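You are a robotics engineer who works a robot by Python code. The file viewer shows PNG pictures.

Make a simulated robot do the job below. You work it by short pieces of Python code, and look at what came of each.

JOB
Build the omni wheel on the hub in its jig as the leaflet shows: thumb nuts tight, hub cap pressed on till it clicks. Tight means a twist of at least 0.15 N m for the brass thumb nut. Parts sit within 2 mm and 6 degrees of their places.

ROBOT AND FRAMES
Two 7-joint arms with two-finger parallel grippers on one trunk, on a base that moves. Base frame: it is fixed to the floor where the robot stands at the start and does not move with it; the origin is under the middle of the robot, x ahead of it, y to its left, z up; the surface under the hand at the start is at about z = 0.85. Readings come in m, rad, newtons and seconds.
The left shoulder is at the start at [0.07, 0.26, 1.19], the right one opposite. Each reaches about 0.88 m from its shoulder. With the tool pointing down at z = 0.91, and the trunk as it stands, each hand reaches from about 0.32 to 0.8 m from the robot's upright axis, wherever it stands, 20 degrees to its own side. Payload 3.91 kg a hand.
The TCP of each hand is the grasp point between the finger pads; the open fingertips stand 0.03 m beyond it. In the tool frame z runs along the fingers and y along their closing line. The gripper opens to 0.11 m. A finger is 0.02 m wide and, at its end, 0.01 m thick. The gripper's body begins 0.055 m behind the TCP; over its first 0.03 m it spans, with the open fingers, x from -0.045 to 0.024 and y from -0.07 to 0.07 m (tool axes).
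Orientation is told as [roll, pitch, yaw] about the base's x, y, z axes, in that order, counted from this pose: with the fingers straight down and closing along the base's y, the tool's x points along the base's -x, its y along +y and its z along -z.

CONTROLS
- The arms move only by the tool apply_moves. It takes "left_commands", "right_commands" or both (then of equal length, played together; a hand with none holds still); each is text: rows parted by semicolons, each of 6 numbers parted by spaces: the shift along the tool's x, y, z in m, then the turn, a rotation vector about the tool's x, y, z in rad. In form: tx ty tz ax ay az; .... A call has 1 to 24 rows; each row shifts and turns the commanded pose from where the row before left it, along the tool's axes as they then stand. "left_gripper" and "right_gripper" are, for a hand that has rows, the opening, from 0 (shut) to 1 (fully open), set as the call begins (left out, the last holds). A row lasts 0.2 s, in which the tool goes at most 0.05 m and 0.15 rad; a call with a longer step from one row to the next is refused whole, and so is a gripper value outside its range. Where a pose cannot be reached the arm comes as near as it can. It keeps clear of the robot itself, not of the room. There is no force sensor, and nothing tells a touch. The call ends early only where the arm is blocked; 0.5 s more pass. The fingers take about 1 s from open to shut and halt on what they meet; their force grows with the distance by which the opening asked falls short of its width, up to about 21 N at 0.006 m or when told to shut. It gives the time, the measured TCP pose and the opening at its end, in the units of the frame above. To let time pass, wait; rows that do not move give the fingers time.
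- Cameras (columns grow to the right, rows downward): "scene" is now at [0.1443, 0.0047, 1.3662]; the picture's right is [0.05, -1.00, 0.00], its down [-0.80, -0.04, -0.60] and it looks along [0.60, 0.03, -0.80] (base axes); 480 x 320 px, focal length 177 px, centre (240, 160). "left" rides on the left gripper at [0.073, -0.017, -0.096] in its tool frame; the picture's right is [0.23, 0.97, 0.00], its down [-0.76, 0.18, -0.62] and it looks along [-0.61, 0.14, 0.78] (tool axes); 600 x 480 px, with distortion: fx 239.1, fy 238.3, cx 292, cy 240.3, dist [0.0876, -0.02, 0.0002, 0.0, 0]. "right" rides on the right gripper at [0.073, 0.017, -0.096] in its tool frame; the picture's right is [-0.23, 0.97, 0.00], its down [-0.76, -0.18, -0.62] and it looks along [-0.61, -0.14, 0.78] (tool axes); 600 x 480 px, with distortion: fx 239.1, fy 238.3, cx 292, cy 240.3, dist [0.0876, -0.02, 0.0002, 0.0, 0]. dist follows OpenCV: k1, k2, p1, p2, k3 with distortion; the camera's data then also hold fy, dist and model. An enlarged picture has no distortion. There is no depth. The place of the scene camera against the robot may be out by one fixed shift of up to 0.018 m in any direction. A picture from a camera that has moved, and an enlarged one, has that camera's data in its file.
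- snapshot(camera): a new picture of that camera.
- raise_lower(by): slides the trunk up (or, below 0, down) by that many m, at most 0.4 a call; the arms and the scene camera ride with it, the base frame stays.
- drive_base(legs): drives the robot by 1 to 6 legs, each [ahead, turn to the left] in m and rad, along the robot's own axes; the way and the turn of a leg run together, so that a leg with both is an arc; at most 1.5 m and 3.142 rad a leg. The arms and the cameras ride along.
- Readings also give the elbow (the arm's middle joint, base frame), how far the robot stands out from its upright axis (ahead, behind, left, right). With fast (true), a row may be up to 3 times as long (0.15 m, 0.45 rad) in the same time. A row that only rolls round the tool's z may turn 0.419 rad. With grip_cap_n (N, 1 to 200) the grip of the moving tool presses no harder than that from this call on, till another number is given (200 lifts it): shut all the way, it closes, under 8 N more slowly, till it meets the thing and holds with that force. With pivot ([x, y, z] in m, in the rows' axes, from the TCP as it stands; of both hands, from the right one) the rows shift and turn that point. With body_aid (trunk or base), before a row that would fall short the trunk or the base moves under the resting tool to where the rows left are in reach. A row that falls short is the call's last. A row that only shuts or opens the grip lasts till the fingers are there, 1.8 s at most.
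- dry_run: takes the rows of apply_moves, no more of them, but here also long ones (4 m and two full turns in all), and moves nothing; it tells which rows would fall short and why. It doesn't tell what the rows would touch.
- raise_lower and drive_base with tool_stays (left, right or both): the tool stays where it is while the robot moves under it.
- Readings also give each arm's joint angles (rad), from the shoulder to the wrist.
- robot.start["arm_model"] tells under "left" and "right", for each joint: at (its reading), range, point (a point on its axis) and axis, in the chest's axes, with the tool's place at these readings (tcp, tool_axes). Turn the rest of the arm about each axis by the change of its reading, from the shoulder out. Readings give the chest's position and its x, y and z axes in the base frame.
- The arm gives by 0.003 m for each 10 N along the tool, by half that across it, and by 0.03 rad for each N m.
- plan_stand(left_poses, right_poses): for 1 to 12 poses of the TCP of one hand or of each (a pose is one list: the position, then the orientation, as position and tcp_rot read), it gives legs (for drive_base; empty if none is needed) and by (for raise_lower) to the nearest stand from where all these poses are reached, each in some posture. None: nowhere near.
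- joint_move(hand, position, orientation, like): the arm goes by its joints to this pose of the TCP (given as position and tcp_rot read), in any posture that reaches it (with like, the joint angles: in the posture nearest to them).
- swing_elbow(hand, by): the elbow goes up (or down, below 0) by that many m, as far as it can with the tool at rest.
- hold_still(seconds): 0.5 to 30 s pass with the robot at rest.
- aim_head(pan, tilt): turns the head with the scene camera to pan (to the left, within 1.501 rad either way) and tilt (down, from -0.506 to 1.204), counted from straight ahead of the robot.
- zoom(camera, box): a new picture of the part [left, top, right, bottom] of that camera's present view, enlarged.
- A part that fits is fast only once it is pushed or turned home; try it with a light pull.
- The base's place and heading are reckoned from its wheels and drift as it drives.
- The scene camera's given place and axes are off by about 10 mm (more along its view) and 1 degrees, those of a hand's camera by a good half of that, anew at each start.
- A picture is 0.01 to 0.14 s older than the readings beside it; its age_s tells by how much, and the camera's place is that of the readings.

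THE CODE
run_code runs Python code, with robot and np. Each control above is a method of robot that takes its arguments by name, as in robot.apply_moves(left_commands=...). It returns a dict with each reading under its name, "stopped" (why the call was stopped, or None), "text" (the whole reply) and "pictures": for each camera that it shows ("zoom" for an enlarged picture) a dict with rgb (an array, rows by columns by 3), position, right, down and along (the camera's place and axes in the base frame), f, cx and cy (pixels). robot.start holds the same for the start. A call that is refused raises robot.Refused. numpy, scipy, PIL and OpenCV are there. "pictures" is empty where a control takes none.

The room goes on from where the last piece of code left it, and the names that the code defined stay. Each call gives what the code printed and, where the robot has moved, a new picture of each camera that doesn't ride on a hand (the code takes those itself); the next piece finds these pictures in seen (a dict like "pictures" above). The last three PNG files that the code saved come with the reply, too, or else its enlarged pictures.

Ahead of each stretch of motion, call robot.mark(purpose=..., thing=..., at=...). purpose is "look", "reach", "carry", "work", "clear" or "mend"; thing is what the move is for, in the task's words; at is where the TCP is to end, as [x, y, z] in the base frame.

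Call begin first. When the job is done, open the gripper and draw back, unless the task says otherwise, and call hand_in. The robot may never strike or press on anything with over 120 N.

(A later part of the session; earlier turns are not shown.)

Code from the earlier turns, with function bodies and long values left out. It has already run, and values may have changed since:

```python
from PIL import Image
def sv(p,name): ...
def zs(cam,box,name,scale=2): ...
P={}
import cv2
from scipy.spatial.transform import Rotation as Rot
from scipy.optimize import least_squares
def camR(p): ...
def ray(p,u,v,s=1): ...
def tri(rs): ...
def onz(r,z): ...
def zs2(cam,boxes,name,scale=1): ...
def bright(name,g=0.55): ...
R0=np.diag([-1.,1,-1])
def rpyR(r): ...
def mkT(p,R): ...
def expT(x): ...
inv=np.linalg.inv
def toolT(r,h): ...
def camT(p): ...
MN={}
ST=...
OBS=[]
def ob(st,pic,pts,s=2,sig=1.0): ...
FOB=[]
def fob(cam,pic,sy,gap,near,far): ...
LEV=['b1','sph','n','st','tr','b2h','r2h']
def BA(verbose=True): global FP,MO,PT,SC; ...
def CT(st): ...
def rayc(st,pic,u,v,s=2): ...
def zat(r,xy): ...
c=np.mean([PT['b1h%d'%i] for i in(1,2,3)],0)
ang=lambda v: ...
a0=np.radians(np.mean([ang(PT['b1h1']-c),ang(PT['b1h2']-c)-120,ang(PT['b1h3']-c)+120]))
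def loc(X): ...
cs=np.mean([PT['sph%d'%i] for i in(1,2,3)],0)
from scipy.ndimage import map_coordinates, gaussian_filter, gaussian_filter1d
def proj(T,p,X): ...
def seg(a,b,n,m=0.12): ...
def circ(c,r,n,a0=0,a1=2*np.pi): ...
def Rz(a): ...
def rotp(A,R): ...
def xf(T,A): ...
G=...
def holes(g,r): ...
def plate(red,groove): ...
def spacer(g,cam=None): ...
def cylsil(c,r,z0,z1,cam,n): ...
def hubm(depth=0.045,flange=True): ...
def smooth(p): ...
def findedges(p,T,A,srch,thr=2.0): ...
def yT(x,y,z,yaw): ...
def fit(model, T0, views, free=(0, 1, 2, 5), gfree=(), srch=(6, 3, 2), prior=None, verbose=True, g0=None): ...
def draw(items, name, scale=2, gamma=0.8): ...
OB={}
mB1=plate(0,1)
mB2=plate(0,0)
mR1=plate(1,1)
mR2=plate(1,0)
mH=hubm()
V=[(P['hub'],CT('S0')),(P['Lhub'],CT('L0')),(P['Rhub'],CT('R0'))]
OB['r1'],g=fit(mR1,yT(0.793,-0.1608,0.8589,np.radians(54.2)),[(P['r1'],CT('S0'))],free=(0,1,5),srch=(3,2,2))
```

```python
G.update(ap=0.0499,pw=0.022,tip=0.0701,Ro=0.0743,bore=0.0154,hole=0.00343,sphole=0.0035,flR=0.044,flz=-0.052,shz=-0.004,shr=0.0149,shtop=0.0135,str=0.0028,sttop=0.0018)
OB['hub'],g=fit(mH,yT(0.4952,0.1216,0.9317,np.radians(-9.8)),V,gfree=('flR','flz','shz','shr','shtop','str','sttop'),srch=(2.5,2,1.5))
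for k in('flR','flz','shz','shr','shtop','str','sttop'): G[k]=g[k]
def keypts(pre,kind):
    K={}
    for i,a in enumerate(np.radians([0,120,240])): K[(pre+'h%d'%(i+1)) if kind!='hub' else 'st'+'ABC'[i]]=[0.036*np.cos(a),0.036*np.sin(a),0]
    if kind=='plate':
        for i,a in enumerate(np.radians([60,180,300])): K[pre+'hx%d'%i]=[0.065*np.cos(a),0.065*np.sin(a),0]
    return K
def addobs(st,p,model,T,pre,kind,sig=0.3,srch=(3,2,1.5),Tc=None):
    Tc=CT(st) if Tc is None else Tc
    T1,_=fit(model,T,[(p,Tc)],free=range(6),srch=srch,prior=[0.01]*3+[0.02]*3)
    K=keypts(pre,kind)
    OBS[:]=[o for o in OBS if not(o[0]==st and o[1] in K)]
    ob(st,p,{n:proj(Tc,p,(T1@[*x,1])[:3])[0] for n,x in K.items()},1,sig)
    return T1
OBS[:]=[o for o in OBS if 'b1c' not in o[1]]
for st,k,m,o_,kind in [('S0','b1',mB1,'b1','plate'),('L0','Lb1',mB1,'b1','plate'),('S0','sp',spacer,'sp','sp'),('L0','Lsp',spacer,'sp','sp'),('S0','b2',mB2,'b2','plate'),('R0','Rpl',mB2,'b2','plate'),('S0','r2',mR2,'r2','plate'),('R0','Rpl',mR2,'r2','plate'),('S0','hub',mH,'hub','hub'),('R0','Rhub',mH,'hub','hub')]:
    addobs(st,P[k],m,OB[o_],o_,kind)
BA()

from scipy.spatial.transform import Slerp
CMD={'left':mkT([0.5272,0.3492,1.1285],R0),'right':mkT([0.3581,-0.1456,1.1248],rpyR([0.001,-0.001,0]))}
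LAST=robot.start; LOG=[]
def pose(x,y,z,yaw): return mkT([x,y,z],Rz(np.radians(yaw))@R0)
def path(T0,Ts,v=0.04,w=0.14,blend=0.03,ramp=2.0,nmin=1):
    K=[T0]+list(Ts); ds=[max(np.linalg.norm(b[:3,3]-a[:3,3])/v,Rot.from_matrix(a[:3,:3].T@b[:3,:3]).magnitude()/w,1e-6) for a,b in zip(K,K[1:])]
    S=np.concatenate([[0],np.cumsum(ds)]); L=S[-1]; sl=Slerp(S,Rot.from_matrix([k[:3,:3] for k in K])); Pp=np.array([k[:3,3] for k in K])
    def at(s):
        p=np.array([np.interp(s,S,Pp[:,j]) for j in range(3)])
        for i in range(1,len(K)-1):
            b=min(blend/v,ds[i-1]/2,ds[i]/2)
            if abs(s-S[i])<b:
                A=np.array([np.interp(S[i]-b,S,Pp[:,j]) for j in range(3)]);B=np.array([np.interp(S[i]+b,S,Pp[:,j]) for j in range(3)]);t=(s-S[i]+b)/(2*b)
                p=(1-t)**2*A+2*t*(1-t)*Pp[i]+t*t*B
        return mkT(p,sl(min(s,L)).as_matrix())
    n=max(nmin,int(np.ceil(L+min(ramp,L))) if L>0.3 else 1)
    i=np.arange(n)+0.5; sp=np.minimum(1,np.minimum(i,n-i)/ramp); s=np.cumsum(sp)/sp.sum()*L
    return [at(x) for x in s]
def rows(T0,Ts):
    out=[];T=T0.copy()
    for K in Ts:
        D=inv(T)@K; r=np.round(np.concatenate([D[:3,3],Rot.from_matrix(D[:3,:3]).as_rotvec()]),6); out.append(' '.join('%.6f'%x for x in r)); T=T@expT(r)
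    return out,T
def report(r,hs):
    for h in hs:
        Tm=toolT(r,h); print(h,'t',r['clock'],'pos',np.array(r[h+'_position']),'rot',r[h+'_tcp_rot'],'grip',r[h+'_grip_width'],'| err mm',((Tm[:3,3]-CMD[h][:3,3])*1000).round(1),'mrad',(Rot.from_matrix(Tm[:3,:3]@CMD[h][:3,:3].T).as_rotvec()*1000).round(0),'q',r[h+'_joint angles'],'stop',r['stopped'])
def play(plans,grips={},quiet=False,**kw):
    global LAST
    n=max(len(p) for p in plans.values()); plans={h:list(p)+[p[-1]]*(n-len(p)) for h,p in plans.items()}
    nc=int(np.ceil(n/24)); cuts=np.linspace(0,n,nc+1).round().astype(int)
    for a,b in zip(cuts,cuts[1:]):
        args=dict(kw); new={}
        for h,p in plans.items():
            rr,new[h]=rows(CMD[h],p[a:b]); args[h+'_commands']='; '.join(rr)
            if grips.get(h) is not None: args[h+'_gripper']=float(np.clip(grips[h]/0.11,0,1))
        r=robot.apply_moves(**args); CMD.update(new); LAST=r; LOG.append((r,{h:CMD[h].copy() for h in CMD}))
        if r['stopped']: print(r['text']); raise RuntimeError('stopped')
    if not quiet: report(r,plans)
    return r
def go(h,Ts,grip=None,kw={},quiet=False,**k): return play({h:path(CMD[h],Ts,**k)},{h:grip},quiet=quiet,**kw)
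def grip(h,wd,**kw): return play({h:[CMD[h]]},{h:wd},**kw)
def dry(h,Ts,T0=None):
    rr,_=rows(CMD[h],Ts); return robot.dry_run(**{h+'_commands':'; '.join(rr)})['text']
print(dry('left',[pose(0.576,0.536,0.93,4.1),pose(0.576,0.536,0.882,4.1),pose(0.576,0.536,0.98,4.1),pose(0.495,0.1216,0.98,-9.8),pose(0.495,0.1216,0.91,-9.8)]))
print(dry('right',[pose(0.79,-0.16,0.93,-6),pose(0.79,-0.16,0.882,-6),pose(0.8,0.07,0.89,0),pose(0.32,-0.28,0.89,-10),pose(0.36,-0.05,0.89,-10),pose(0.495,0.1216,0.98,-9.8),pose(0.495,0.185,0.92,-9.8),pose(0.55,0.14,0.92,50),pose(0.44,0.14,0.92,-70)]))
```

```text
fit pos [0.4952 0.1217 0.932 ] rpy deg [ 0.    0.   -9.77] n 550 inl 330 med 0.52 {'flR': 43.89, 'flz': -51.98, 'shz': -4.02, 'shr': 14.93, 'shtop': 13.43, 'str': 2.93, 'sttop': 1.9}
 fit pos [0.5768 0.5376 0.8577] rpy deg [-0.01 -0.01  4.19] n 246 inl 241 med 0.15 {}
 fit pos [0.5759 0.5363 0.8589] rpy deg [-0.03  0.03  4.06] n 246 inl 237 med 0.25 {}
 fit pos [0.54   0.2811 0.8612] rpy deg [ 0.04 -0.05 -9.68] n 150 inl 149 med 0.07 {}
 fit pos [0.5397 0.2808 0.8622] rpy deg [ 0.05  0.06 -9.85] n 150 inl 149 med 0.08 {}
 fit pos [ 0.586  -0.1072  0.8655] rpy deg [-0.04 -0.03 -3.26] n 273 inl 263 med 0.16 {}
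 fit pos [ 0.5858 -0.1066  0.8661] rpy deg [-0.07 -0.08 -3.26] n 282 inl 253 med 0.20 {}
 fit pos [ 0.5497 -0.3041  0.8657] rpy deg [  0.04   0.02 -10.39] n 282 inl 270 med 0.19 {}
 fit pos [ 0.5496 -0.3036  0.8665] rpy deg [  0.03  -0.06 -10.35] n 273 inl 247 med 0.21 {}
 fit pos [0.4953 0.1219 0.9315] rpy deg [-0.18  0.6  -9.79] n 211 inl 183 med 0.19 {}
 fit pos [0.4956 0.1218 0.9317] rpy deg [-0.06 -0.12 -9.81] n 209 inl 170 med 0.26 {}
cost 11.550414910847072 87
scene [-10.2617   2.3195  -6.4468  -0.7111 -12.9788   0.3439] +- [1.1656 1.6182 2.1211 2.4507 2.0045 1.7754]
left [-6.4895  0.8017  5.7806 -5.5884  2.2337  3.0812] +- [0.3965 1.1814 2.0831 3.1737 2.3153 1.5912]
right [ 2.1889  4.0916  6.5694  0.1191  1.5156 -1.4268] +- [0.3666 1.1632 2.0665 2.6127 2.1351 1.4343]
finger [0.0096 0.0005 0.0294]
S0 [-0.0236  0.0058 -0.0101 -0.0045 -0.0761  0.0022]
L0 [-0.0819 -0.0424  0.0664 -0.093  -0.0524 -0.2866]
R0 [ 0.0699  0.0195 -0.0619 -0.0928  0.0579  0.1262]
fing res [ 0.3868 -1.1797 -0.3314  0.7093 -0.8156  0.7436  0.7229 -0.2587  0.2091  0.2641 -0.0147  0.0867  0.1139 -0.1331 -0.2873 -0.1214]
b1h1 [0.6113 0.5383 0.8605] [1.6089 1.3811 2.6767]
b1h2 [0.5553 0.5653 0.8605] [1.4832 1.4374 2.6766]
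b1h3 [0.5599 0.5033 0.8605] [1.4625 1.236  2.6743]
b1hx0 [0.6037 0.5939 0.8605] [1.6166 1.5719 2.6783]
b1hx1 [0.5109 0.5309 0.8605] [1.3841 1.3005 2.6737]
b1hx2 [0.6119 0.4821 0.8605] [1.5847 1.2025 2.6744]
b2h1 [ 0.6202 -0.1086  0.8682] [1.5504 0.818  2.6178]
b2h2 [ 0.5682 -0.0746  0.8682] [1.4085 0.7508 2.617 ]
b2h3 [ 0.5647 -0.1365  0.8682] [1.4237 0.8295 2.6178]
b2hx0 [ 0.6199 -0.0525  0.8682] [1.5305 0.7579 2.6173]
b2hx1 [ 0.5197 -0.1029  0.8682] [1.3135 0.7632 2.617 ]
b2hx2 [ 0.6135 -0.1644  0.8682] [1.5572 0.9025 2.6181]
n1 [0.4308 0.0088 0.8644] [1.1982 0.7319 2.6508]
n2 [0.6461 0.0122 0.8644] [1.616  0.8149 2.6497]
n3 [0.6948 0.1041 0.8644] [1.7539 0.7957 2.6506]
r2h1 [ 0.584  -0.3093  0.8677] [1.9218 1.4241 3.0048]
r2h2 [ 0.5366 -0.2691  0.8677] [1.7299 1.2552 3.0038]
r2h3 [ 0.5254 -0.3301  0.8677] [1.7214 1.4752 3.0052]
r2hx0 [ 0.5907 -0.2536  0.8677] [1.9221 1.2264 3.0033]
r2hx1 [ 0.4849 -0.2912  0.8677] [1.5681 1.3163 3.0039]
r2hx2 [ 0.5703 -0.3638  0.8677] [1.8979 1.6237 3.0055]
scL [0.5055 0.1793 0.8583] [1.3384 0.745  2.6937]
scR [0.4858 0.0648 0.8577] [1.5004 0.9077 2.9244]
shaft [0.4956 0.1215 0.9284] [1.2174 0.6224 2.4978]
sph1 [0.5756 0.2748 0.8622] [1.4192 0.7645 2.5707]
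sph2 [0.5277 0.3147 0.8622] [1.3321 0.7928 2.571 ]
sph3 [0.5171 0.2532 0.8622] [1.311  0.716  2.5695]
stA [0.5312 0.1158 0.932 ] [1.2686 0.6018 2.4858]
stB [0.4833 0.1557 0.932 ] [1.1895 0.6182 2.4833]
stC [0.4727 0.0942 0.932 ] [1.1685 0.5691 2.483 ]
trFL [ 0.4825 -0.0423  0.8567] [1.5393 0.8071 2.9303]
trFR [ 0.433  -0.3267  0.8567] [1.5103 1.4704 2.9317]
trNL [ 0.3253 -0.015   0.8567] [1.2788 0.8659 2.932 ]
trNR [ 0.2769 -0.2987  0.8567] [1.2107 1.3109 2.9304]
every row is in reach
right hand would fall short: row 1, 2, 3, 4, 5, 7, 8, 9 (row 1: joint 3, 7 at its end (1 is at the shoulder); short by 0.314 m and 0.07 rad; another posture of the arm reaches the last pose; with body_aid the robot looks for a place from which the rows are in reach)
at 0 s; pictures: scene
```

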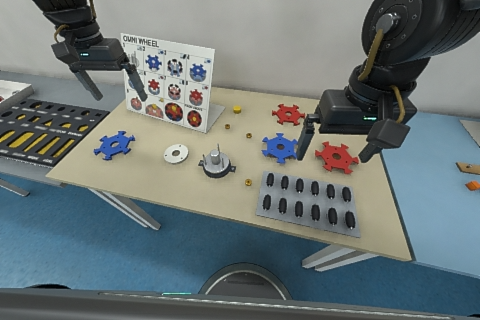

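```python
import re
def feas(h,x,y,z,yaw,via=None):
    Ts=[]; T=CMD[h]; y0=np.degrees(Rot.from_matrix(T[:3,:3]@R0.T).as_euler('xyz')[2]) if via is None else via
    p0=T[:3,3]; n=max(2,int(abs(yaw-y0)/60)+1)
    for t in np.arange(1,n+1)/n:
        p=p0+t*(np.array([x,y,0.98])-p0); Ts.append(pose(*p,y0+t*(yaw-y0)))
    Ts.append(pose(x,y,z,yaw)); t=dry(h,Ts)
    return 'ok' if t.startswith('every') else 'J'+''.join(re.findall(r'joint ([\d, ]+) at',t)).replace(', ','') 
for h,pts in [('right',dict(rolNL=(0.36,-0.05),rolFL=(0.44,-0.06),rolNR=(0.32,-0.28),hubC=(0.495,0.12),hubL=(0.505,0.185),hubF=(0.56,0.11),hubN=(0.43,0.13),b2=(0.585,-0.107),r2=(0.55,-0.3),r1=(0.79,-0.16),cap=(0.81,0.07))),('left',dict(hub=(0.495,0.12),n1=(0.43,0.01),n2=(0.646,0.012),n3=(0.695,0.104),cap=(0.81,0.07)))]:
    yaws=list(range(50,-320,-30)); print(h,yaws)
    for n,(x,y) in pts.items(): print(n,[feas(h,x,y,0.89,a) for a in yaws])
```

```text
right [50, 20, -10, -40, -70, -100, -130, -160, -190, -220, -250, -280, -310]
rolNL ['J57', 'ok', 'ok', 'ok', 'ok', 'ok', 'ok', 'ok', 'ok', 'ok', 'ok', 'ok', 'ok']
rolFL ['J7', 'J37', 'ok', 'ok', 'ok', 'ok', 'ok', 'ok', 'ok', 'ok', 'ok', 'ok', 'ok']
rolNR ['J457', 'J347', 'J34', 'J34', 'J34', 'J34', 'J34', 'J34', 'J34', 'J34', 'J34', 'J34', 'J34']
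hubC ['J', 'J', 'ok', 'ok', 'ok', 'ok', 'ok', 'ok', 'ok', 'ok', 'ok', 'ok', 'ok']
hubL ['J', 'J', 'J27', 'J25', 'J25', 'J25', 'J25', 'J25', 'J25', 'J25', 'J25', 'J25', 'J25']
hubF ['J37', 'J', 'J', 'J2', 'J2', 'J2', 'J2', 'J2', 'J2', 'J2', 'J2', 'J25', 'J2']
hubN ['J', 'J', 'ok', 'ok', 'ok', 'ok', 'ok', 'ok', 'ok', 'ok', 'ok', 'ok', 'ok']
b2 ['J7', 'J37', 'ok', 'ok', 'ok', 'ok', 'ok', 'ok', 'ok', 'ok', 'ok', 'ok', 'ok']
r2 ['J7', 'J7', 'J37', 'ok', 'ok', 'ok', 'ok', 'ok', 'ok', 'ok', 'ok', 'ok', 'ok']
r1 ['J37', 'J37', 'J37', 'J37', 'J37', 'J3', 'J3', 'J3', 'J3', 'J3', 'J3', 'J3', 'J3']
cap ['J37', 'J37', 'J37', 'J37', 'J23', 'J23', 'J23', 'J23', 'J23', 'J23', 'J23', 'J23', 'J23']
left [50, 20, -10, -40, -70, -100, -130, -160, -190, -220, -250, -280, -310]
hub ['J57', 'J57', 'ok', 'ok', 'ok', 'ok', 'ok', 'ok', 'ok', 'ok', 'ok', 'ok', 'ok']
n1 ['J57', 'J57', 'J57', 'ok', 'ok', 'ok', 'ok', 'ok', 'ok', 'ok', 'ok', 'ok', 'ok']
n2 ['J57', 'ok', 'ok', 'ok', 'ok', 'ok', 'ok', 'ok', 'ok', 'ok', 'ok', 'ok', 'ok']
n3 ['J37', 'J3', 'ok', 'J3', 'J3', 'J3', 'J3', 'J3', 'ok', 'ok', 'ok', 'J3', 'J3']
cap ['J3', 'J3', 'J3', 'J3', 'J3', 'J3', 'J3', 'J3', 'J3', 'J3', 'J3', 'J3', 'J3']
at 0 s; pictures: scene
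```

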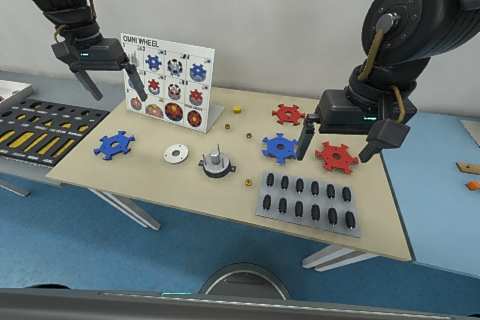

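```python
AM=robot.start['arm_model']
def skewrot(a,t):
    K=np.array([[0,-a[2],a[1]],[a[2],0,-a[0]],[-a[1],a[0],0]]); return np.eye(3)+np.sin(t)*K+(1-np.cos(t))*K@K
for h in AM:
    m=AM[h]; m['ax']=[np.array(a)/np.linalg.norm(a) for a in m['axis']]; m['pt']=np.array(m['point']); m['rg']=np.array(m['range'])
    u,s,vt=np.linalg.svd(np.array(m['tool_axes']).T); m['T']=mkT(m['tcp'],u@vt)
def FK(h,q,jac=False):
    m=AM[h]; T=np.eye(4); ax=[];pt=[]
    for i in range(7):
        ax.append(T[:3,:3]@m['ax'][i]); pt.append(T[:3,:3]@m['pt'][i]+T[:3,3])
        R=skewrot(m['ax'][i],q[i]-m['at'][i]); T=T@mkT(m['pt'][i]-R@m['pt'][i],R)
    T=T@m['T']
    if jac: return T,np.vstack([np.cross(ax,T[:3,3]-np.array(pt)).T,np.array(ax).T]),pt
    return T
def margin(h,Tt,q0):
    # best least distance to the joint ends (rad), joint 7 left out
    from scipy.optimize import minimize
    rg=AM[h]['rg']
    def eq(x):
        T=FK(h,x[:7]); return np.concatenate([T[:3,3]-Tt[:3,3],0.3*T[:2,2]])
    o=minimize(lambda x:-x[7]+0.002*np.sum((x[:6]-q0[:6])**2),np.r_[q0,0],constraints=[dict(type='eq',fun=eq),dict(type='ineq',fun=lambda x:np.r_[x[:6]-rg[:6,0]-x[7],rg[:6,1]-x[:6]-x[7]])],method='SLSQP',options=dict(maxiter=60))
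    return (o.x[7] if np.abs(eq(o.x)).max()<1e-3 else -9),o.x[:7]
for h in AM:
    pt=AM[h]['pt']; print(h,np.linalg.norm(np.diff(pt,axis=0),axis=1))
pts={'right':dict(rolNL=(0.36,-0.05),rolNR=(0.32,-0.28),hubL=(0.505,0.185),hubF=(0.56,0.11),hubN=(0.43,0.13),r1=(0.79,-0.16),n3=(0.695,0.104),cap=(0.81,0.07)),'left':dict(b1=(0.576,0.536),hub=(0.495,0.12),n1=(0.43,0.01),n2=(0.646,0.012),n3=(0.695,0.104),cap=(0.81,0.07))}
for bx,byaw,cz in [(0,0,1.19),(0,0,1.1),(0,0,1.28),(0.0,15,1.19),(0.05,15,1.19)]:
    print(bx,byaw,cz)
    C=inv(yT(bx,0,cz,np.radians(byaw)))
    for h in pts:
        q0=np.array(AM[h]['at']); print('  ',h,{n:round(float(margin(h,C@pose(x,y,0.89,0),q0)[0]),2) for n,(x,y) in pts[h].items()})
```

```text
left [0.0724 0.1135 0.2667 0.2341 0.0775 0.055 ]
right [0.0723 0.1136 0.2667 0.2342 0.0775 0.055 ]
0 0 1.19
   right {'rolNL': 0.34, 'rolNR': -0.03, 'hubL': -0.25, 'hubF': -0.07, 'hubN': 0.05, 'r1': -9.0, 'n3': -9.0, 'cap': -9.0}
   left {'b1': 0.31, 'hub': 0.44, 'n1': 0.37, 'n2': 0.11, 'n3': -0.03, 'cap': -9.0}
0 0 1.1
   right {'rolNL': 0.28, 'rolNR': -0.11, 'hubL': -0.22, 'hubF': -0.05, 'hubN': 0.06, 'r1': -9.0, 'n3': -9.0, 'cap': -9.0}
   left {'b1': 0.21, 'hub': 0.44, 'n1': 0.4, 'n2': 0.12, 'n3': -0.02, 'cap': -9.0}
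0 0 1.28
   right {'rolNL': 0.4, 'rolNR': 0.13, 'hubL': -0.32, 'hubF': -0.13, 'hubN': 0.04, 'r1': -9.0, 'n3': -9.0, 'cap': -9.0}
   left {'b1': 0.42, 'hub': 0.44, 'n1': 0.36, 'n2': 0.0, 'n3': -0.27, 'cap': -9.0}
0.0 15 1.19
   right {'rolNL': 0.1, 'rolNR': -0.23, 'hubL': 0.21, 'hubF': 0.37, 'hubN': 0.33, 'r1': -0.25, 'n3': -0.16, 'cap': -9.0}
   left {'b1': 0.13, 'hub': 0.31, 'n1': 0.13, 'n2': -9.0, 'n3': -9.0, 'cap': -9.0}
0.05 15 1.19
   right {'rolNL': -0.01, 'rolNR': -0.78, 'hubL': 0.21, 'hubF': 0.39, 'hubN': 0.29, 'r1': 0.31, 'n3': 0.27, 'cap': -9.0}
   left {'b1': 0.33, 'hub': 0.36, 'n1': 0.14, 'n2': -0.22, 'n3': -0.31, 'cap': -9.0}
at 0 s; pictures: none, as the robot has not moved
```

```python
import time
S0p=robot.start['pictures']['scene']
print('table edge',onz(rayc('S0',S0p,45,176,1),0.851),onz(rayc('S0',S0p,411,260,1),0.851))
print('feet',[onz(rayc('S0',S0p,*q,1),0.0) for q in [(160,228),(301,266),(245,263)]])
tg=dict(rolFL=(0.44,-0.06),rolNL=(0.36,-0.05),rolN3=(0.345,-0.14),rolNR=(0.32,-0.28),hubL=(0.505,0.185),hubC=(0.495,0.12),hubR=(0.485,0.06),hubF=(0.56,0.11),hubN=(0.43,0.13),r1=(0.79,-0.16),r2=(0.55,-0.3),sp=(0.54,0.28),n1=(0.43,0.01),n2=(0.646,0.012),n3=(0.695,0.104),cap=(0.81,0.07))
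t0=time.time()
print(list(tg))
for bx,by,byaw,cz in [(0,0,0,1.27),(0,0,10,1.30),(0.0,0,10,1.38),(0.06,0,0,1.3),(0.1,0,0,1.19),(0.1,0,0,1.3),(0.1,0,0,1.4),(0.08,0,10,1.19),(0.08,0,10,1.4),(0.12,0,-8,1.19)]:
    print(bx,by,byaw,cz)
    C=inv(yT(bx,by,cz,np.radians(byaw)))
    for h in ['right','left']:
        q0=np.array(AM[h]['at']); print('  ',h[0],' '.join('%6.2f'%margin(h,C@pose(x,y,0.90,0),q0)[0] for n,(x,y) in tg.items()))
print(time.time()-t0)
```

```text
table edge [0.4257 0.716  0.851 ] [ 0.2307 -0.4112  0.851 ]
feet [array([0.4977, 0.6538, 0.    ]), array([ 0.3066, -0.3676,  0.    ]), array([0.3034, 0.0048, 0.    ])]
['rolFL', 'rolNL', 'rolN3', 'rolNR', 'hubL', 'hubC', 'hubR', 'hubF', 'hubN', 'r1', 'r2', 'sp', 'n1', 'n2', 'n3', 'cap']
0 0 0 1.27
   r   0.44   0.40   0.24   0.09  -0.30   0.02   0.21  -0.11   0.04  -9.00   0.42  -9.00   0.32  -0.09  -9.00  -9.00
   l   0.22   0.21   0.00  -0.30   0.43   0.44   0.44   0.43   0.43  -9.00  -9.00   0.42   0.36   0.06  -0.19  -9.00
0 0 10 1.3
   r   0.43   0.35   0.16   0.04   0.03   0.25   0.39   0.23   0.23  -9.00   0.44  -9.00   0.44   0.35  -9.00  -9.00
   l   0.03   0.07  -0.16  -3.80   0.44   0.39   0.28   0.29   0.44  -9.00  -9.00   0.44   0.20  -9.00  -9.00  -9.00
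0.0 0 10 1.38
   r   0.45   0.41   0.38   0.27  -0.10   0.23   0.38   0.12   0.22  -9.00   0.52  -9.00   0.45   0.20  -9.00  -9.00
   l   0.01   0.09  -0.14  -4.50   0.47   0.38   0.27   0.22   0.45  -9.00  -9.00   0.48   0.20  -9.00  -9.00  -9.00
0.06 0 0 1.3
   r   0.43   0.33   0.14  -0.00  -0.18   0.07   0.21   0.04   0.04  -9.00   0.44  -9.00   0.29   0.18  -9.00  -9.00
   l   0.20   0.15  -0.04  -3.23   0.43   0.43   0.44   0.44   0.39  -9.00  -9.00   0.43   0.33   0.26   0.37  -9.00
0.1 0 0 1.19
   r   0.24   0.06  -0.14  -0.54  -0.11   0.08   0.21   0.10   0.01   0.26   0.37  -0.53   0.27   0.29  -0.13  -9.00
   l   0.18  -1.95  -2.21  -3.27   0.27   0.31   0.38   0.45  -1.81  -9.00  -0.56   0.37   0.31   0.34   0.40  -0.33
0.1 0 0 1.3
   r   0.40   0.25   0.05  -0.64  -0.13   0.07   0.20   0.08   0.02  -0.03   0.43  -0.71   0.26   0.26  -0.28  -9.00
   l   0.17   0.10  -0.08  -9.00   0.42   0.42   0.43   0.44   0.28  -9.00  -9.00   0.43   0.30   0.32   0.43  -9.00
0.1 0 0 1.4
   r   0.41   0.32   0.32  -1.03  -0.08   0.07   0.21   0.05   0.05  -9.00   0.52  -9.00   0.29   0.20  -9.00  -9.00
   l   0.20   0.15  -0.02  -3.64   0.47   0.45   0.44   0.47   0.41  -9.00  -9.00   0.51   0.33   0.27   0.39  -9.00
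0.08 0 10 1.19
   r   0.14  -0.02  -0.23  -1.00   0.11   0.26   0.37   0.30   0.19   0.33   0.31  -0.29   0.29   0.42   0.17  -9.00
   l   0.05  -2.45  -3.88  -1.12   0.45   0.45   0.33   0.40   0.31  -9.00  -9.00   0.41   0.20   0.04   0.14  -9.00
0.08 0 10 1.4
   r   0.42   0.35   0.28   0.19   0.06   0.24   0.36   0.26   0.20  -0.13   0.55  -9.00   0.41   0.43  -0.47  -9.00
   l   0.07   0.08  -0.11  -9.00   0.47   0.43   0.32   0.37   0.43  -9.00  -9.00   0.50   0.22  -0.33  -0.57  -9.00
0.12 0 -8 1.19
   r   0.31   0.11  -0.09  -0.28  -0.28  -0.07   0.08  -0.07  -0.13  -0.03   0.40  -0.68   0.15   0.12  -0.31  -9.00
   l   0.25  -1.83  -3.91  -2.11   0.07   0.11   0.19   0.34  -1.44  -9.00  -0.40   0.17  -1.79   0.44   0.41   0.32
47.888338804244995
at 0 s; pictures: none, as the robot has not moved
```

```python
def seqtest(h,stand,seq):
    bx,by,byaw,cz=stand; C=mkT([0,0,1.19],np.eye(3))@inv(yT(bx,by,cz,np.radians(byaw)))
    Ts=[];prev=None
    for x,y,z,a in seq:
        if prev is None and abs(a-byaw)>100: Ts.append(C@pose(x,y,z,byaw+(a-byaw)/2))
        Ts.append(C@pose(x,y,z,a)); prev=1
    t=dry(h,Ts); return 'ok' if t.startswith('every') else t[22:110]
for stand in [(0,0,15,1.33),(0,0,20,1.33),(0,0,20,1.40),(0,0,25,1.40)]:
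    print(stand)
    for rp,hp,a in [((0.32,-0.28),(0.505,0.185),-190),((0.40,-0.29),(0.555,0.143),-250),((0.33,-0.235),(0.436,0.10),-250),((0.33,-0.235),(0.446,0.162),-130)]:
        print('  ',seqtest('right',stand,[(*rp,0.95,-190),(*rp,0.89,-190),(*rp,0.95,-190),(*hp,0.98,a),(*hp,0.915,a)]))
for stand in [(0.085,0.03,20,1.33),(0.085,0.03,20,1.40),(0.11,0.04,20,1.25),(0.13,0.047,20,1.25),(0.13,0.047,20,1.33)]:
    print(stand)
    for rp,hp,a in [((0.79,-0.16),(0.495,0.12),-190),((0.345,-0.14),(0.474,0.181),-160),((0.36,-0.05),(0.535,0.17),-220),((0.695,0.104),(0.495,0.12),-220),((0.81,0.07),(0.495,0.12),-220)]:
        print('  ',rp,seqtest('right',stand,[(*rp,0.95,-190),(*rp,0.885,-190),(*rp,0.95,-190),(*hp,0.98,a),(*hp,0.935,a)]))
```

```text
(0, 0, 15, 1.33)
   short: row 1, 2, 3, 4, 5 (row 1: joint 4 at its end (1 is at the shoulder); short by 0.3
   short: row 1, 2 (row 1: joint 3, 4 at its end (1 is at the shoulder); short by 0.288 m a
   short: row 1, 2, 3, 4, 5 (row 1: joint 3, 4 at its end (1 is at the shoulder); short by 
   short: row 1, 2, 3, 4, 5 (row 1: joint 3, 4 at its end (1 is at the shoulder); short by 
(0, 0, 20, 1.33)
   short: row 1, 2, 3, 4, 5, 6 (row 1: joint 4 at its end (1 is at the shoulder); short by 
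   short: row 1, 2, 3, 4 (row 1: joint 3, 4 at its end (1 is at the shoulder); short by 0.3
   short: row 1, 2, 3, 4, 5, 6 (row 1: joint 4 at its end (1 is at the shoulder); short by 
   short: row 1, 2, 3, 4, 5 (row 1: joint 4 at its end (1 is at the shoulder); short by 0.3
(0, 0, 20, 1.4)
   short: row 1, 2, 3, 4, 5, 6 (row 1: joint 4 at its end (1 is at the shoulder); short by 
   short: row 1, 2 (row 1: joint 3, 4 at its end (1 is at the shoulder); short by 0.373 m a
   short: row 1, 2, 3, 4, 5, 6 (row 1: joint 4 at its end (1 is at the shoulder); short by 
   short: row 1, 2, 3, 4, 5 (row 1: joint 4 at its end (1 is at the shoulder); short by 0.3
(0, 0, 25, 1.4)
   short: row 1, 2, 3, 4, 5, 6 (row 1: joint 4 at its end (1 is at the shoulder); short by 
   short: row 1, 2, 3, 4, 5, 6 (row 1: joint 3, 4 at its end (1 is at the shoulder); short 
   short: row 1, 2, 3, 4, 5, 6 (row 1: joint 4 at its end (1 is at the shoulder); short by 
   short: row 1, 2, 3, 4, 5 (row 1: joint 4 at its end (1 is at the shoulder); short by 0.3
(0.085, 0.03, 20, 1.33)
   (0.79, -0.16) ok
   (0.345, -0.14) short: row 1, 2, 3, 4, 5, 6 (row 1: joint 4 at its end (1 is at the shoulder); short by 
   (0.36, -0.05) short: row 1, 2, 3, 4 (row 1: joint 3, 4 at its end (1 is at the shoulder); short by 0.2
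   (0.695, 0.104) ok
   (0.81, 0.07) short: row 3 (row 3: joint 3 at its end (1 is at the shoulder); short by 0.033 m and 0.0
(0.085, 0.03, 20, 1.4)
   (0.79, -0.16) ok
   (0.345, -0.14) short: row 1, 2, 3, 4, 5, 6 (row 1: joint 4 at its end (1 is at the shoulder); short by 
   (0.36, -0.05) short: row 1, 2 (row 1: joint 4 at its end (1 is at the shoulder); short by 0.307 m and 
   (0.695, 0.104) ok
   (0.81, 0.07) short: row 1, 2, 3, 4 (row 1: joint 3 at its end (1 is at the shoulder); short by 0.016 
(0.11, 0.04, 20, 1.25)
   (0.79, -0.16) ok
   (0.345, -0.14) short: row 1, 2, 3, 4, 5, 6 (row 1: joint 4 at its end (1 is at the shoulder); short by 
   (0.36, -0.05) short: row 1, 2, 3, 4, 5 (row 1: joint 4 at its end (1 is at the shoulder); short by 0.2
   (0.695, 0.104) ok
   (0.81, 0.07) ok
(0.13, 0.047, 20, 1.25)
   (0.79, -0.16) ok
   (0.345, -0.14) short: row 1, 2, 3, 4, 5, 6 (row 1: joint 4 at its end (1 is at the shoulder); short by 
   (0.36, -0.05) short: row 1, 2, 3, 4, 5 (row 1: joint 4 at its end (1 is at the shoulder); short by 0.2
   (0.695, 0.104) ok
   (0.81, 0.07) ok
(0.13, 0.047, 20, 1.33)
   (0.79, -0.16) ok
   (0.345, -0.14) short: row 1, 2, 3, 4, 5, 6 (row 1: joint 4 at its end (1 is at the shoulder); short by 
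   (0.36, -0.05) short: row 1, 2, 3, 4, 5 (row 1: joint 4 at its end (1 is at the shoulder); short by 0.2
   (0.695, 0.104) ok
   (0.81, 0.07) ok
at 0 s; pictures: scene
```

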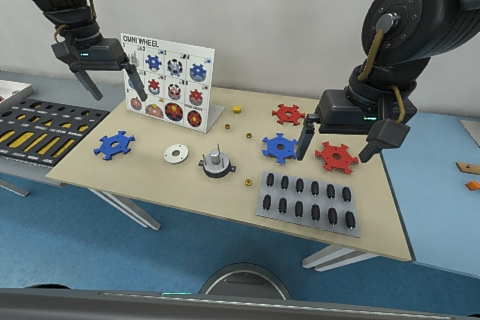

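```python
def seqtest(h,stand,seq):
    bx,by,byaw,cz=stand; C=mkT([0,0,1.19],np.eye(3))@inv(yT(bx,by,cz,np.radians(byaw)))
    Ts=[pose(0.42,-0.15,0.98+1.19-cz,(seq[0][3]-byaw)/2)]
    for x,y,z,a in seq: Ts.append(C@pose(x,y,z,a))
    t=dry(h,Ts); return 'ok' if t.startswith('every') else t[22:130]
for stand in [(0,0,15,1.33),(0,0,20,1.33),(0,0,20,1.40),(0,0,25,1.40)]:
    print(stand)
    for rp,hp,a in [((0.32,-0.28),(0.505,0.185),-190),((0.40,-0.29),(0.555,0.143),-250),((0.33,-0.235),(0.436,0.10),-250),((0.33,-0.235),(0.446,0.162),-130)]:
        print('  ',seqtest('right',stand,[(*rp,0.94,-190),(*rp,0.89,-190),(*rp,0.94,-190),(*hp,0.98,a),(*hp,0.915,a)]))
for stand in [(0.085,0.03,20,1.33),(0.085,0.03,20,1.40),(0.11,0.04,20,1.35),(0.11,0.04,20,1.42)]:
    print(stand)
    for rp,hp,a in [((0.79,-0.16),(0.495,0.12),-190),((0.345,-0.14),(0.474,0.181),-160),((0.36,-0.05),(0.535,0.17),-220),((0.36,-0.05),(0.433,0.132),-100),((0.36,-0.05),(0.433,0.132),-280),((0.81,0.07),(0.495,0.12),-220)]:
        print('  ',rp,seqtest('right',stand,[(*rp,0.94,-190),(*rp,0.885,-190),(*rp,0.94,-190),(*hp,0.98,a),(*hp,0.935,a)]))
```

```text
(0, 0, 15, 1.33)
   short: row 2, 4, 5 (row 2: joint 3, 4 at its end (1 is at the shoulder); short by 0.046 m and 0.314 rad; ano
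   ok
   short: row 2, 4 (row 2: joint 3, 4 at its end (1 is at the shoulder); short by 0.021 m and 0.157 rad; anothe
   short: row 2, 4 (row 2: joint 3, 4 at its end (1 is at the shoulder); short by 0.021 m and 0.157 rad; anothe
(0, 0, 20, 1.33)
   short: row 2, 4, 5 (row 2: joint 3, 4 at its end (1 is at the shoulder); short by 0.112 m and 0.646 rad; ano
   ok
   short: row 2, 4, 5 (row 2: joint 3, 4 at its end (1 is at the shoulder); short by 0.069 m and 0.471 rad; ano
   short: row 2, 4, 5 (row 2: joint 3, 4 at its end (1 is at the shoulder); short by 0.069 m and 0.471 rad; ano
(0, 0, 20, 1.4)
   ok
   ok
   ok
   ok
(0, 0, 25, 1.4)
   ok
   ok
   ok
   ok
(0.085, 0.03, 20, 1.33)
   (0.79, -0.16) ok
   (0.345, -0.14) short: row 2, 3, 4, 5 (row 2: joint 3, 4 at its end (1 is at the shoulder); short by 0.102 m and 0.716 rad; 
   (0.36, -0.05) short: row 2, 4 (row 2: joint 3, 4 at its end (1 is at the shoulder); short by 0.023 m and 0.209 rad; anothe
   (0.36, -0.05) short: row 2, 4, 5 (row 2: joint 3, 4 at its end (1 is at the shoulder); short by 0.023 m and 0.209 rad; ano
   (0.36, -0.05) short: row 2, 4, 5 (row 2: joint 3, 4 at its end (1 is at the shoulder); short by 0.023 m and 0.209 rad; ano
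   (0.81, 0.07) short: row 3, 4 (row 3: joint 3 at its end (1 is at the shoulder); short by 0.03 m and 0.0 rad; another post
(0.085, 0.03, 20, 1.4)
   (0.79, -0.16) ok
   (0.345, -0.14) ok
   (0.36, -0.05) ok
   (0.36, -0.05) ok
   (0.36, -0.05) ok
   (0.81, 0.07) short: row 2, 3, 4 (row 2: joint 3 at its end (1 is at the shoulder); short by 0.017 m and 0.087 rad; anothe
(0.11, 0.04, 20, 1.35)
   (0.79, -0.16) ok
   (0.345, -0.14) short: row 2, 3, 4, 5 (row 2: joint 3, 4 at its end (1 is at the shoulder); short by 0.11 m and 0.698 rad; a
   (0.36, -0.05) short: row 2, 4 (row 2: joint 3, 4 at its end (1 is at the shoulder); short by 0.028 m and 0.227 rad; anothe
   (0.36, -0.05) short: row 2, 4, 5 (row 2: joint 3, 4 at its end (1 is at the shoulder); short by 0.028 m and 0.227 rad; ano
   (0.36, -0.05) short: row 2, 4, 5 (row 2: joint 3, 4 at its end (1 is at the shoulder); short by 0.028 m and 0.227 rad; ano
   (0.81, 0.07) ok
(0.11, 0.04, 20, 1.42)
   (0.79, -0.16) ok
   (0.345, -0.14) ok
   (0.36, -0.05) ok
   (0.36, -0.05) ok
   (0.36, -0.05) ok
   (0.81, 0.07) short: row 3, 4 (row 3: joint 3 at its end (1 is at the shoulder); short by 0.046 m and 0.0 rad; another pos
at 0 s; pictures: scene
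```

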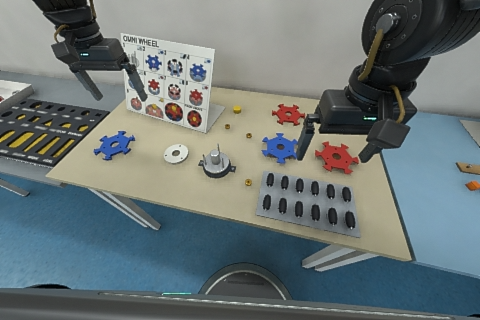

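```python
K_=dict(fx=239.1,fy=238.3,cx=292,cy=240.3)
def nomcam(cam): return toolT(LAST,cam)@MO[cam]
def boxfor(cam,Tc,X,rad,minw=None):
    Y=(inv(Tc)@[*X,1])[:3]; D=np.linalg.norm(Y)
    a=np.cross(Y,[0,1,0]);a/=np.linalg.norm(a);b=np.cross(Y,a)/D
    Q=np.array([Y+rad*(np.cos(t)*a+np.sin(t)*b) for t in np.arange(12)*np.pi/6]); Q[:,2]=np.maximum(Q[:,2],0.01); n=Q[:,:2]/Q[:,2:]
    if cam=='scene': u=n*177.25+[240,160]; W,H=480,320
    else:
        r2=np.minimum((n**2).sum(1,keepdims=True),3); u=n*(1+0.0876*r2-0.02*r2**2)*[239.1,238.3]+[292,240.3]; W,H=600,480
    lo=np.clip(u.min(0),0,[W,H]); hi=np.clip(u.max(0),0,[W,H])
    if (hi-lo).min()<10: return None
    return [int(lo[0]),int(lo[1]),int(np.ceil(hi[0])),int(np.ceil(hi[1]))]
def station(name,cam):
    # tool pose at rest: mean of the reading and of what the camera's given place implies
    p=robot.snapshot(camera=cam)['pictures'][cam]
    if cam=='scene': T=camT(p)
    else:
        T=toolT(LAST,cam); T2=camT(p)@inv(MN[cam]); Tf=mkT(LAST['chest position'],np.array(LAST['chest axes']).T)@FK(cam,LAST[cam+'_joint angles'])
        print(name,'cam-reading',((T2[:3,3]-T[:3,3])*1000).round(1),(Rot.from_matrix(T2[:3,:3]@T[:3,:3].T).as_rotvec()*1000).round(1),'fk-reading',((Tf[:3,3]-T[:3,3])*1000).round(1),(Rot.from_matrix(Tf[:3,:3]@T[:3,:3].T).as_rotvec()*1000).round(1))
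    ST[name]=dict(cam=cam,T=T,pic=p,r=LAST,cmd=CMD.get(cam,np.eye(4)).copy()); SC[name]=T; return p
def look(st,X,rad):
    cam=ST[st]['cam']; b=boxfor(cam,CT(st),X,rad)
    if b is None: return None
    return robot.zoom(camera=cam,box=b)['pictures']['zoom']
def yawof(T): return np.degrees(np.arctan2(T[1,0],T[0,0]))
robot.mark(purpose='reach',thing='grooved blue plate',at=[0.576,0.536,0.883])
r=go('left',[pose(0.5757,0.536,0.99,4.1),pose(0.5757,0.536,0.925,4.1)],blend=0.05)
print(r['chest position'],r['robot x, y, heading'],r['right_position'])
p=station('L1','left'); sv(p,'a.png')
pb=look('L1',OB['b1'][:3,3],0.08)
T,_=fit(mB1,OB['b1'],[(pb,CT('L1'))],srch=(16,8,4,2))
draw([(pb,CT('L1'),[(mB1,T,None)])],'b.png')
```

```text
left t 2.5 pos [0.5759 0.5361 0.9252] rot [0.0, 0.003, 0.07] grip 0.1103 | err mm [0.2 0.1 0.2] mrad [-0.  3. -2.] q [1.874, 0.798, -2.313, 1.121, -1.185, 0.414, 1.963] stop None
[-0.0008, 0.0003, 1.1905] [-0.0007, -0.0002, 0.004] [0.3587, -0.1456, 1.1247]
L1 cam-reading [ 1.5  1.3 -0.3] [ 2.4 -0.8 -2.2] fk-reading [-0.3  0.  -0.3] [-1.4  1.2 -1.9]
 fit pos [0.5762 0.5356 0.859 ] rpy deg [0.   0.   4.25] n 235 inl 221 med 0.21 {}
at 3 s; pictures: scene, a.png, b.png
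```

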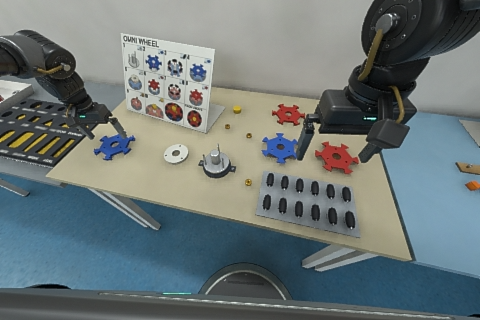

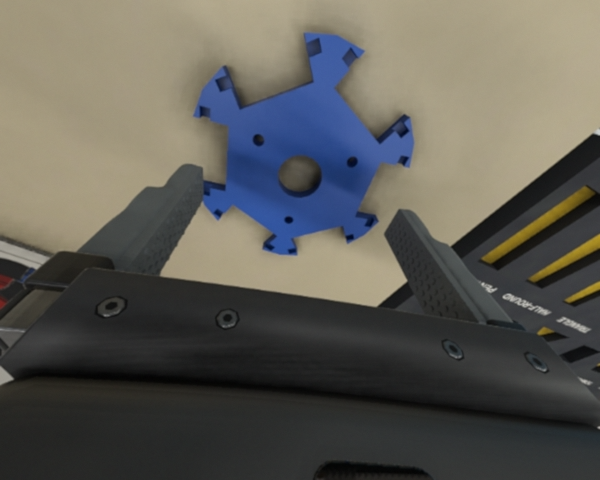

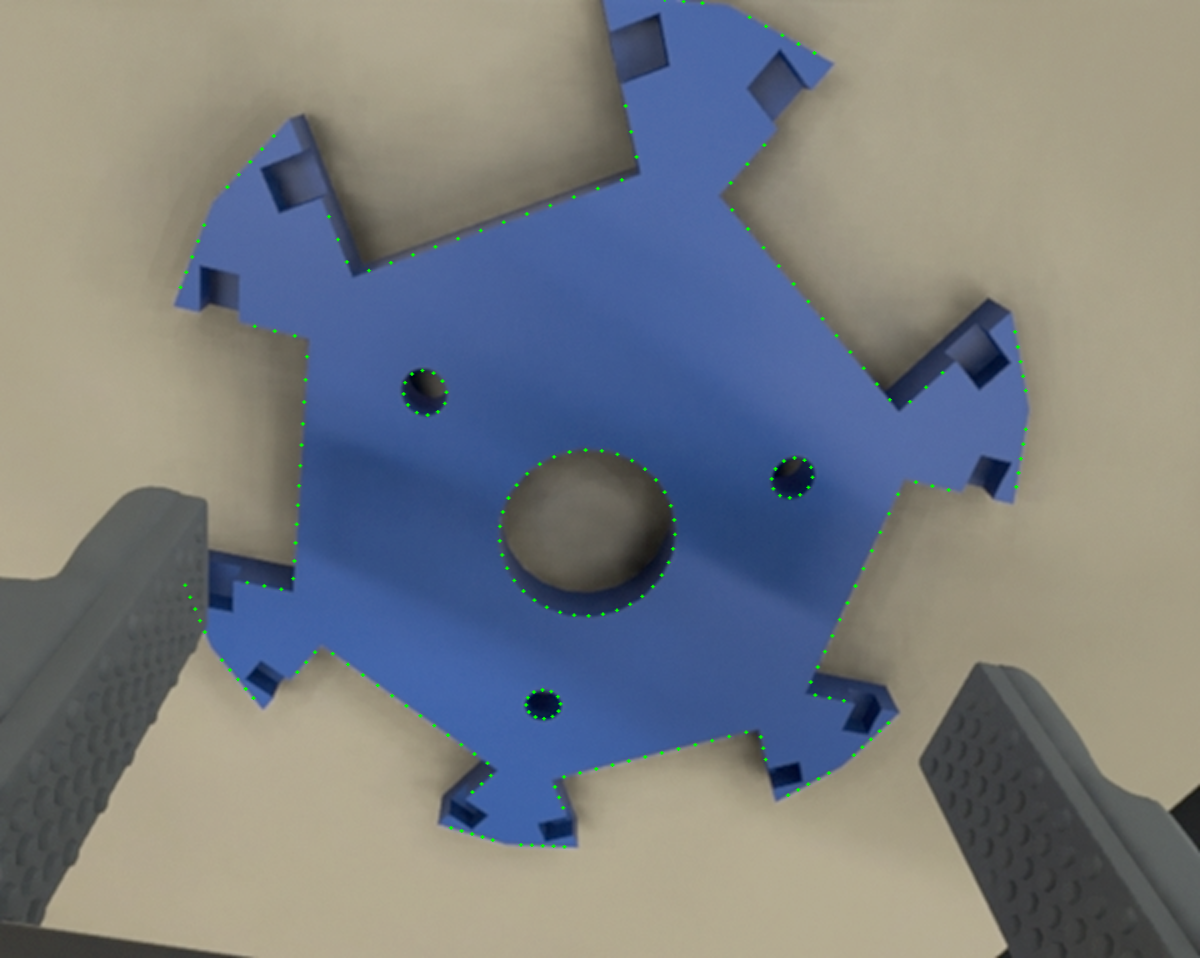

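```python
Tb=T.copy()
def l2(X):
    v=(inv(Tb)@[*X,1])[:3]; th=np.arctan2(v[1],v[0]); k=np.floor(th/(np.pi/3)); return (Rz(-(k*np.pi/3+np.pi/6))@v*1000).round(2)
for q in [(660,14),(669,65),(619,83),(609,32),(780,51),(748,88),(775,122),(261,168),(281,213),(1009,358),(982,389)]: print(l2(onz(rayc('L1',pb,*q),Tb[2,3])))
print('slot floor',Tb[2,3]-zat(rayc('L1',pb,975,374),onz(rayc('L1',pb,982,389),Tb[2,3])[:2]), Tb[2,3]-zat(rayc('L1',pb,997,345),onz(rayc('L1',pb,1009,358),Tb[2,3])[:2]),'bottom',Tb[2,3]-zat(rayc('L1',pb,887,392),onz(rayc('L1',pb,899,410),Tb[2,3])[:2]))
addobs('L1',pb,mB1,Tb,'b1','plate')
BA(False); print({c:(inv(MN[c])@MO[c])[:3,3]*1000 for c in MN},PT['b1h1'],PT['stA'],FP)
Tb,_=fit(mB1,Tb,[(pb,CT('L1'))]); print(SC['L1'][:3,3]-CMD['left'][:3,3])
r=go('left',[pose(Tb[0,3],Tb[1,3],Tb[2,3]-0.008+0.0315,yawof(Tb))],v=0.025)
r=grip('left',0)
p=station('L2','left')
pb=look('L2',Tb[:3,3],0.085)
T,_=fit(mB1,Tb,[(pb,CT('L2'))],free=range(6),srch=(16,8,4,2))
print('in hand',(inv(SC['L2'])@T)[:3,3])
draw([(pb,CT('L2'),[(mB1,T,None)])],'b.png')
```

```text
[ 66.03 -28.66   0.  ]
[ 60.56 -28.6    0.  ]
[ 60.65 -21.78   0.  ]
[ 66.21 -21.9    0.  ]
[65.98 28.52  0.  ]
[60.58 28.58  0.  ]
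[60.66 22.98  0.  ]
[66.14 28.5   0.  ]
[60.41 28.37  0.  ]
[ 66.28 -27.76   0.  ]
[ 60.87 -28.78   0.  ]
slot floor 0.0053812176067038475 0.006100552037430873 bottom 0.00844766850335077
 fit pos [0.5762 0.5356 0.859 ] rpy deg [0.04 0.02 4.25] n 241 inl 227 med 0.19 {}
{'left': array([-6.3169,  0.7693,  5.959 ]), 'right': array([2.2987, 4.0389, 6.7733])} [0.6118 0.5383 0.8597] [0.5314 0.1156 0.9316] [0.0096 0.0004 0.0294]
 fit pos [0.5762 0.5357 0.8592] rpy deg [0.   0.   4.19] n 235 inl 221 med 0.21 {}
[0.0001 0.0002 0.0005]
left t 3.7 pos [0.5788 0.5379 0.8814] rot [-0.001, 0.004, 0.068] grip 0.1103 | err mm [ 2.6  2.2 -1.3] mrad [-1.  4. -5.] q [1.737, 0.805, -2.199, 1.058, -1.175, 0.346, 1.925] stop None
left t 4.7 pos [0.5786 0.5382 0.881 ] rot [-0.001, 0.004, 0.068] grip 0.0987 | err mm [ 2.4  2.5 -1.7] mrad [-1.  4. -5.] q [1.737, 0.805, -2.199, 1.058, -1.175, 0.344, 1.925] stop None
L2 cam-reading [ 0.  -0.8  0.4] [ 2.2 -2.5 -0.1] fk-reading [-0.2 -2.2  1.7] [ 1.4 -2.2  0.7]
 fit pos [0.5781 0.5384 0.8581] rpy deg [-0.03  0.14  4.11] n 236 inl 212 med 0.25 {}
in hand [0.0004 0.0002 0.0229]
at 5 s; pictures: scene, b.png
```

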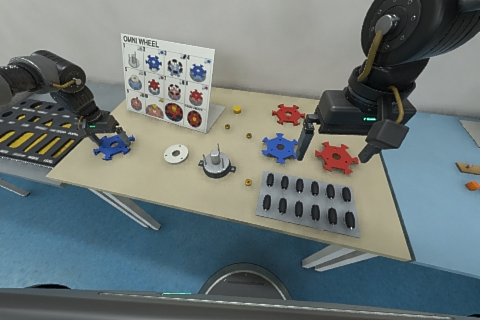

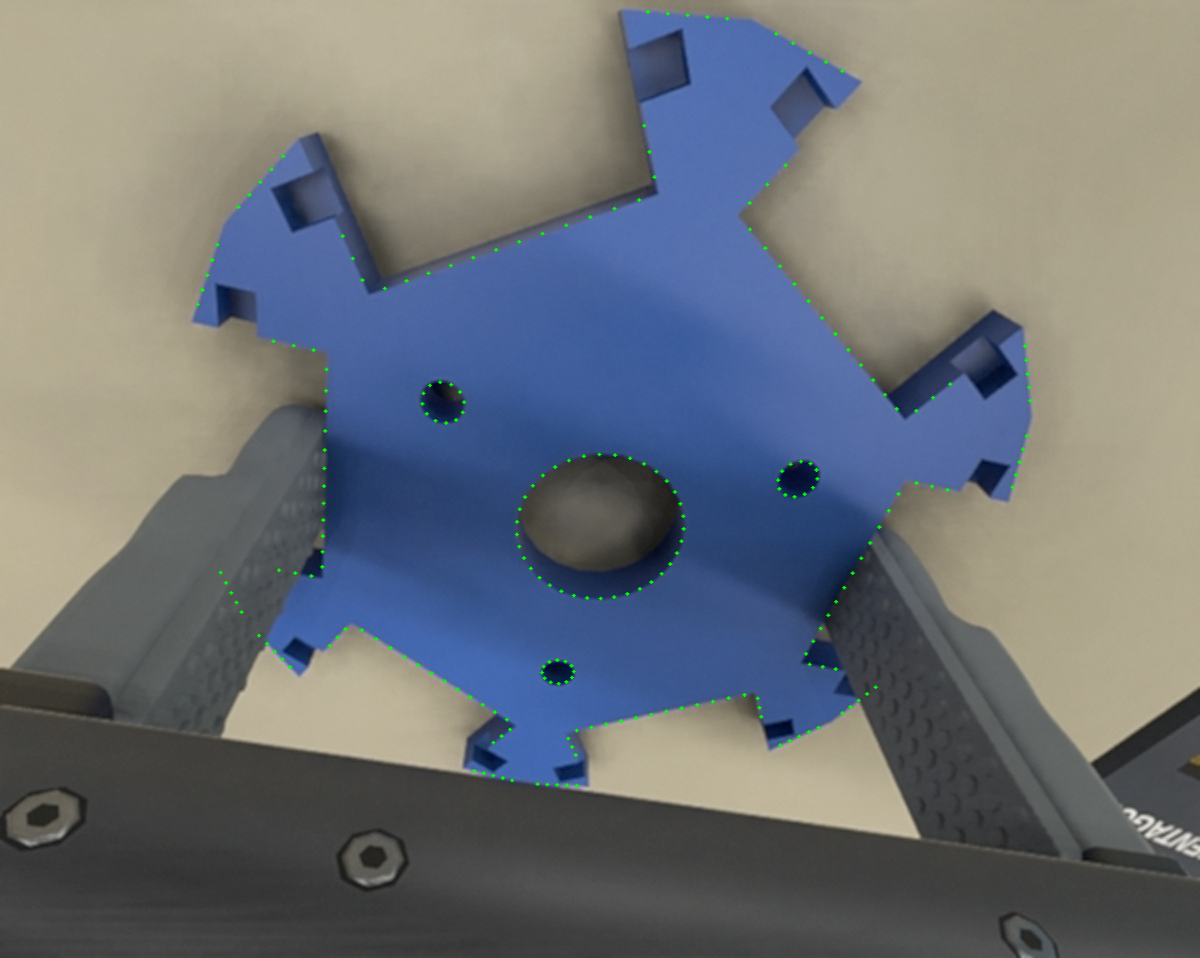

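```python
HB=inv(SC['L2'])@T   # plate in the tool frame
station('S1','scene'); ps=look('S1',Tb[:3,3],0.085); print('scene sees'); fit(mB1,Tb,[(ps,CT('S1'))],free=(0,1,5),srch=(4,2,2)); fit(mB1,Tb,[(P['b1'],CT('S0'))],free=(0,1,5),srch=(4,2,2))
OB['hub'],_=fit(mH,OB['hub'],[(P['hub'],CT('S0')),(P['Lhub'],CT('L0')),(P['Rhub'],CT('R0'))],srch=(2.5,2,1.5))
H=OB['hub']
def toolfor(Tobj,Hh):
    # upright tool pose that puts the held part's origin and heading at Tobj
    best=None
    Rt=Tobj[:3,:3]@Hh[:3,:3].T; yaw=np.degrees(np.arctan2(-Rt[1,0],-Rt[0,0])); Tt=pose(0,0,0,yaw); Tt[:3,3]=Tobj[:3,3]-Tt[:3,:3]@Hh[:3,3]; return Tt
def up(T,d): 
    T=T.copy();T[2,3]+=d;return T
Tt=toolfor(up(H,0.008+0.004),HB); print(Tt[:3,3])
robot.mark(purpose='carry',thing='grooved blue plate onto the hub',at=list(up(Tt,-0.056)[:3,3]))
a=CMD['left'].copy(); a[2,3]=0.985
r=go('left',[a,up(Tt,0.018),Tt],blend=0.06)
station('L3','left'); station('S2','scene'); station('R1','right')
pl=look('L3',up(H,0.012)[:3,3],0.085); ps=look('S2',up(H,-0.01)[:3,3],0.085); pr=look('R1',up(H,-0.01)[:3,3],0.085)
Tp=CMD['left']@HB
Tl,_=fit(mB1,Tp,[(pl,CT('L3'))],free=range(6),srch=(16,8,4,2)); print('in hand',(inv(SC['L3'])@Tl)[:3,3])
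Tp,_=fit(mB1,Tp,[(ps,CT('S2')),(pr,CT('R1'))],free=range(6),srch=(8,4,2,2))
draw([(pl,CT('L3'),[(mB1,Tl,None),(mH,H,None)])],'a.png')
draw([(ps,CT('S2'),[(mB1,Tp,None),(mH,H,None)])],'b.png')
draw([(pr,CT('R1'),[(mB1,Tp,None),(mH,H,None)])],'c.png')
```

```text
scene sees
 fit pos [0.5769 0.5379 0.8592] rpy deg [0.   0.   4.19] n 219 inl 200 med 0.18 {}
 fit pos [0.5765 0.5362 0.8592] rpy deg [0.   0.   4.19] n 240 inl 234 med 0.20 {}
 fit pos [0.4961 0.1217 0.9316] rpy deg [ 0.    0.   -9.79] n 554 inl 418 med 0.36 {}
[0.4964 0.1214 0.9665]
left t 8.4 pos [0.496  0.1222 0.9651] rot [0.001, 0.0, -0.18] grip 0.0987 | err mm [-0.4  0.8 -1.4] mrad [ 1. -0. -5.] q [1.913, 0.279, -1.953, 1.855, -1.208, 0.236, 2.95] stop None
L3 cam-reading [ 0.2 -0.5  1.5] [-0.2 -3.4  0.7] fk-reading [-1.6 -0.9  0.5] [-0.9 -1.   3.3]
R1 cam-reading [-0.1  0.2 -0.8] [-0.3 -0.8  0.2] fk-reading [-1.   0.3 -0.4] [-0.2 -0.  -0.6]
 fit pos [0.4958 0.1225 0.9421] rpy deg [  0.13  -0.03 -10.1 ] n 231 inl 183 med 0.35 {}
in hand [0.0003 0.0002 0.023 ]
 fit pos [0.4946 0.1209 0.9438] rpy deg [ -0.27  -0.16 -10.07] n 371 inl 276 med 0.39 {}
at 8 s; pictures: scene, a.png, b.png, c.png
```

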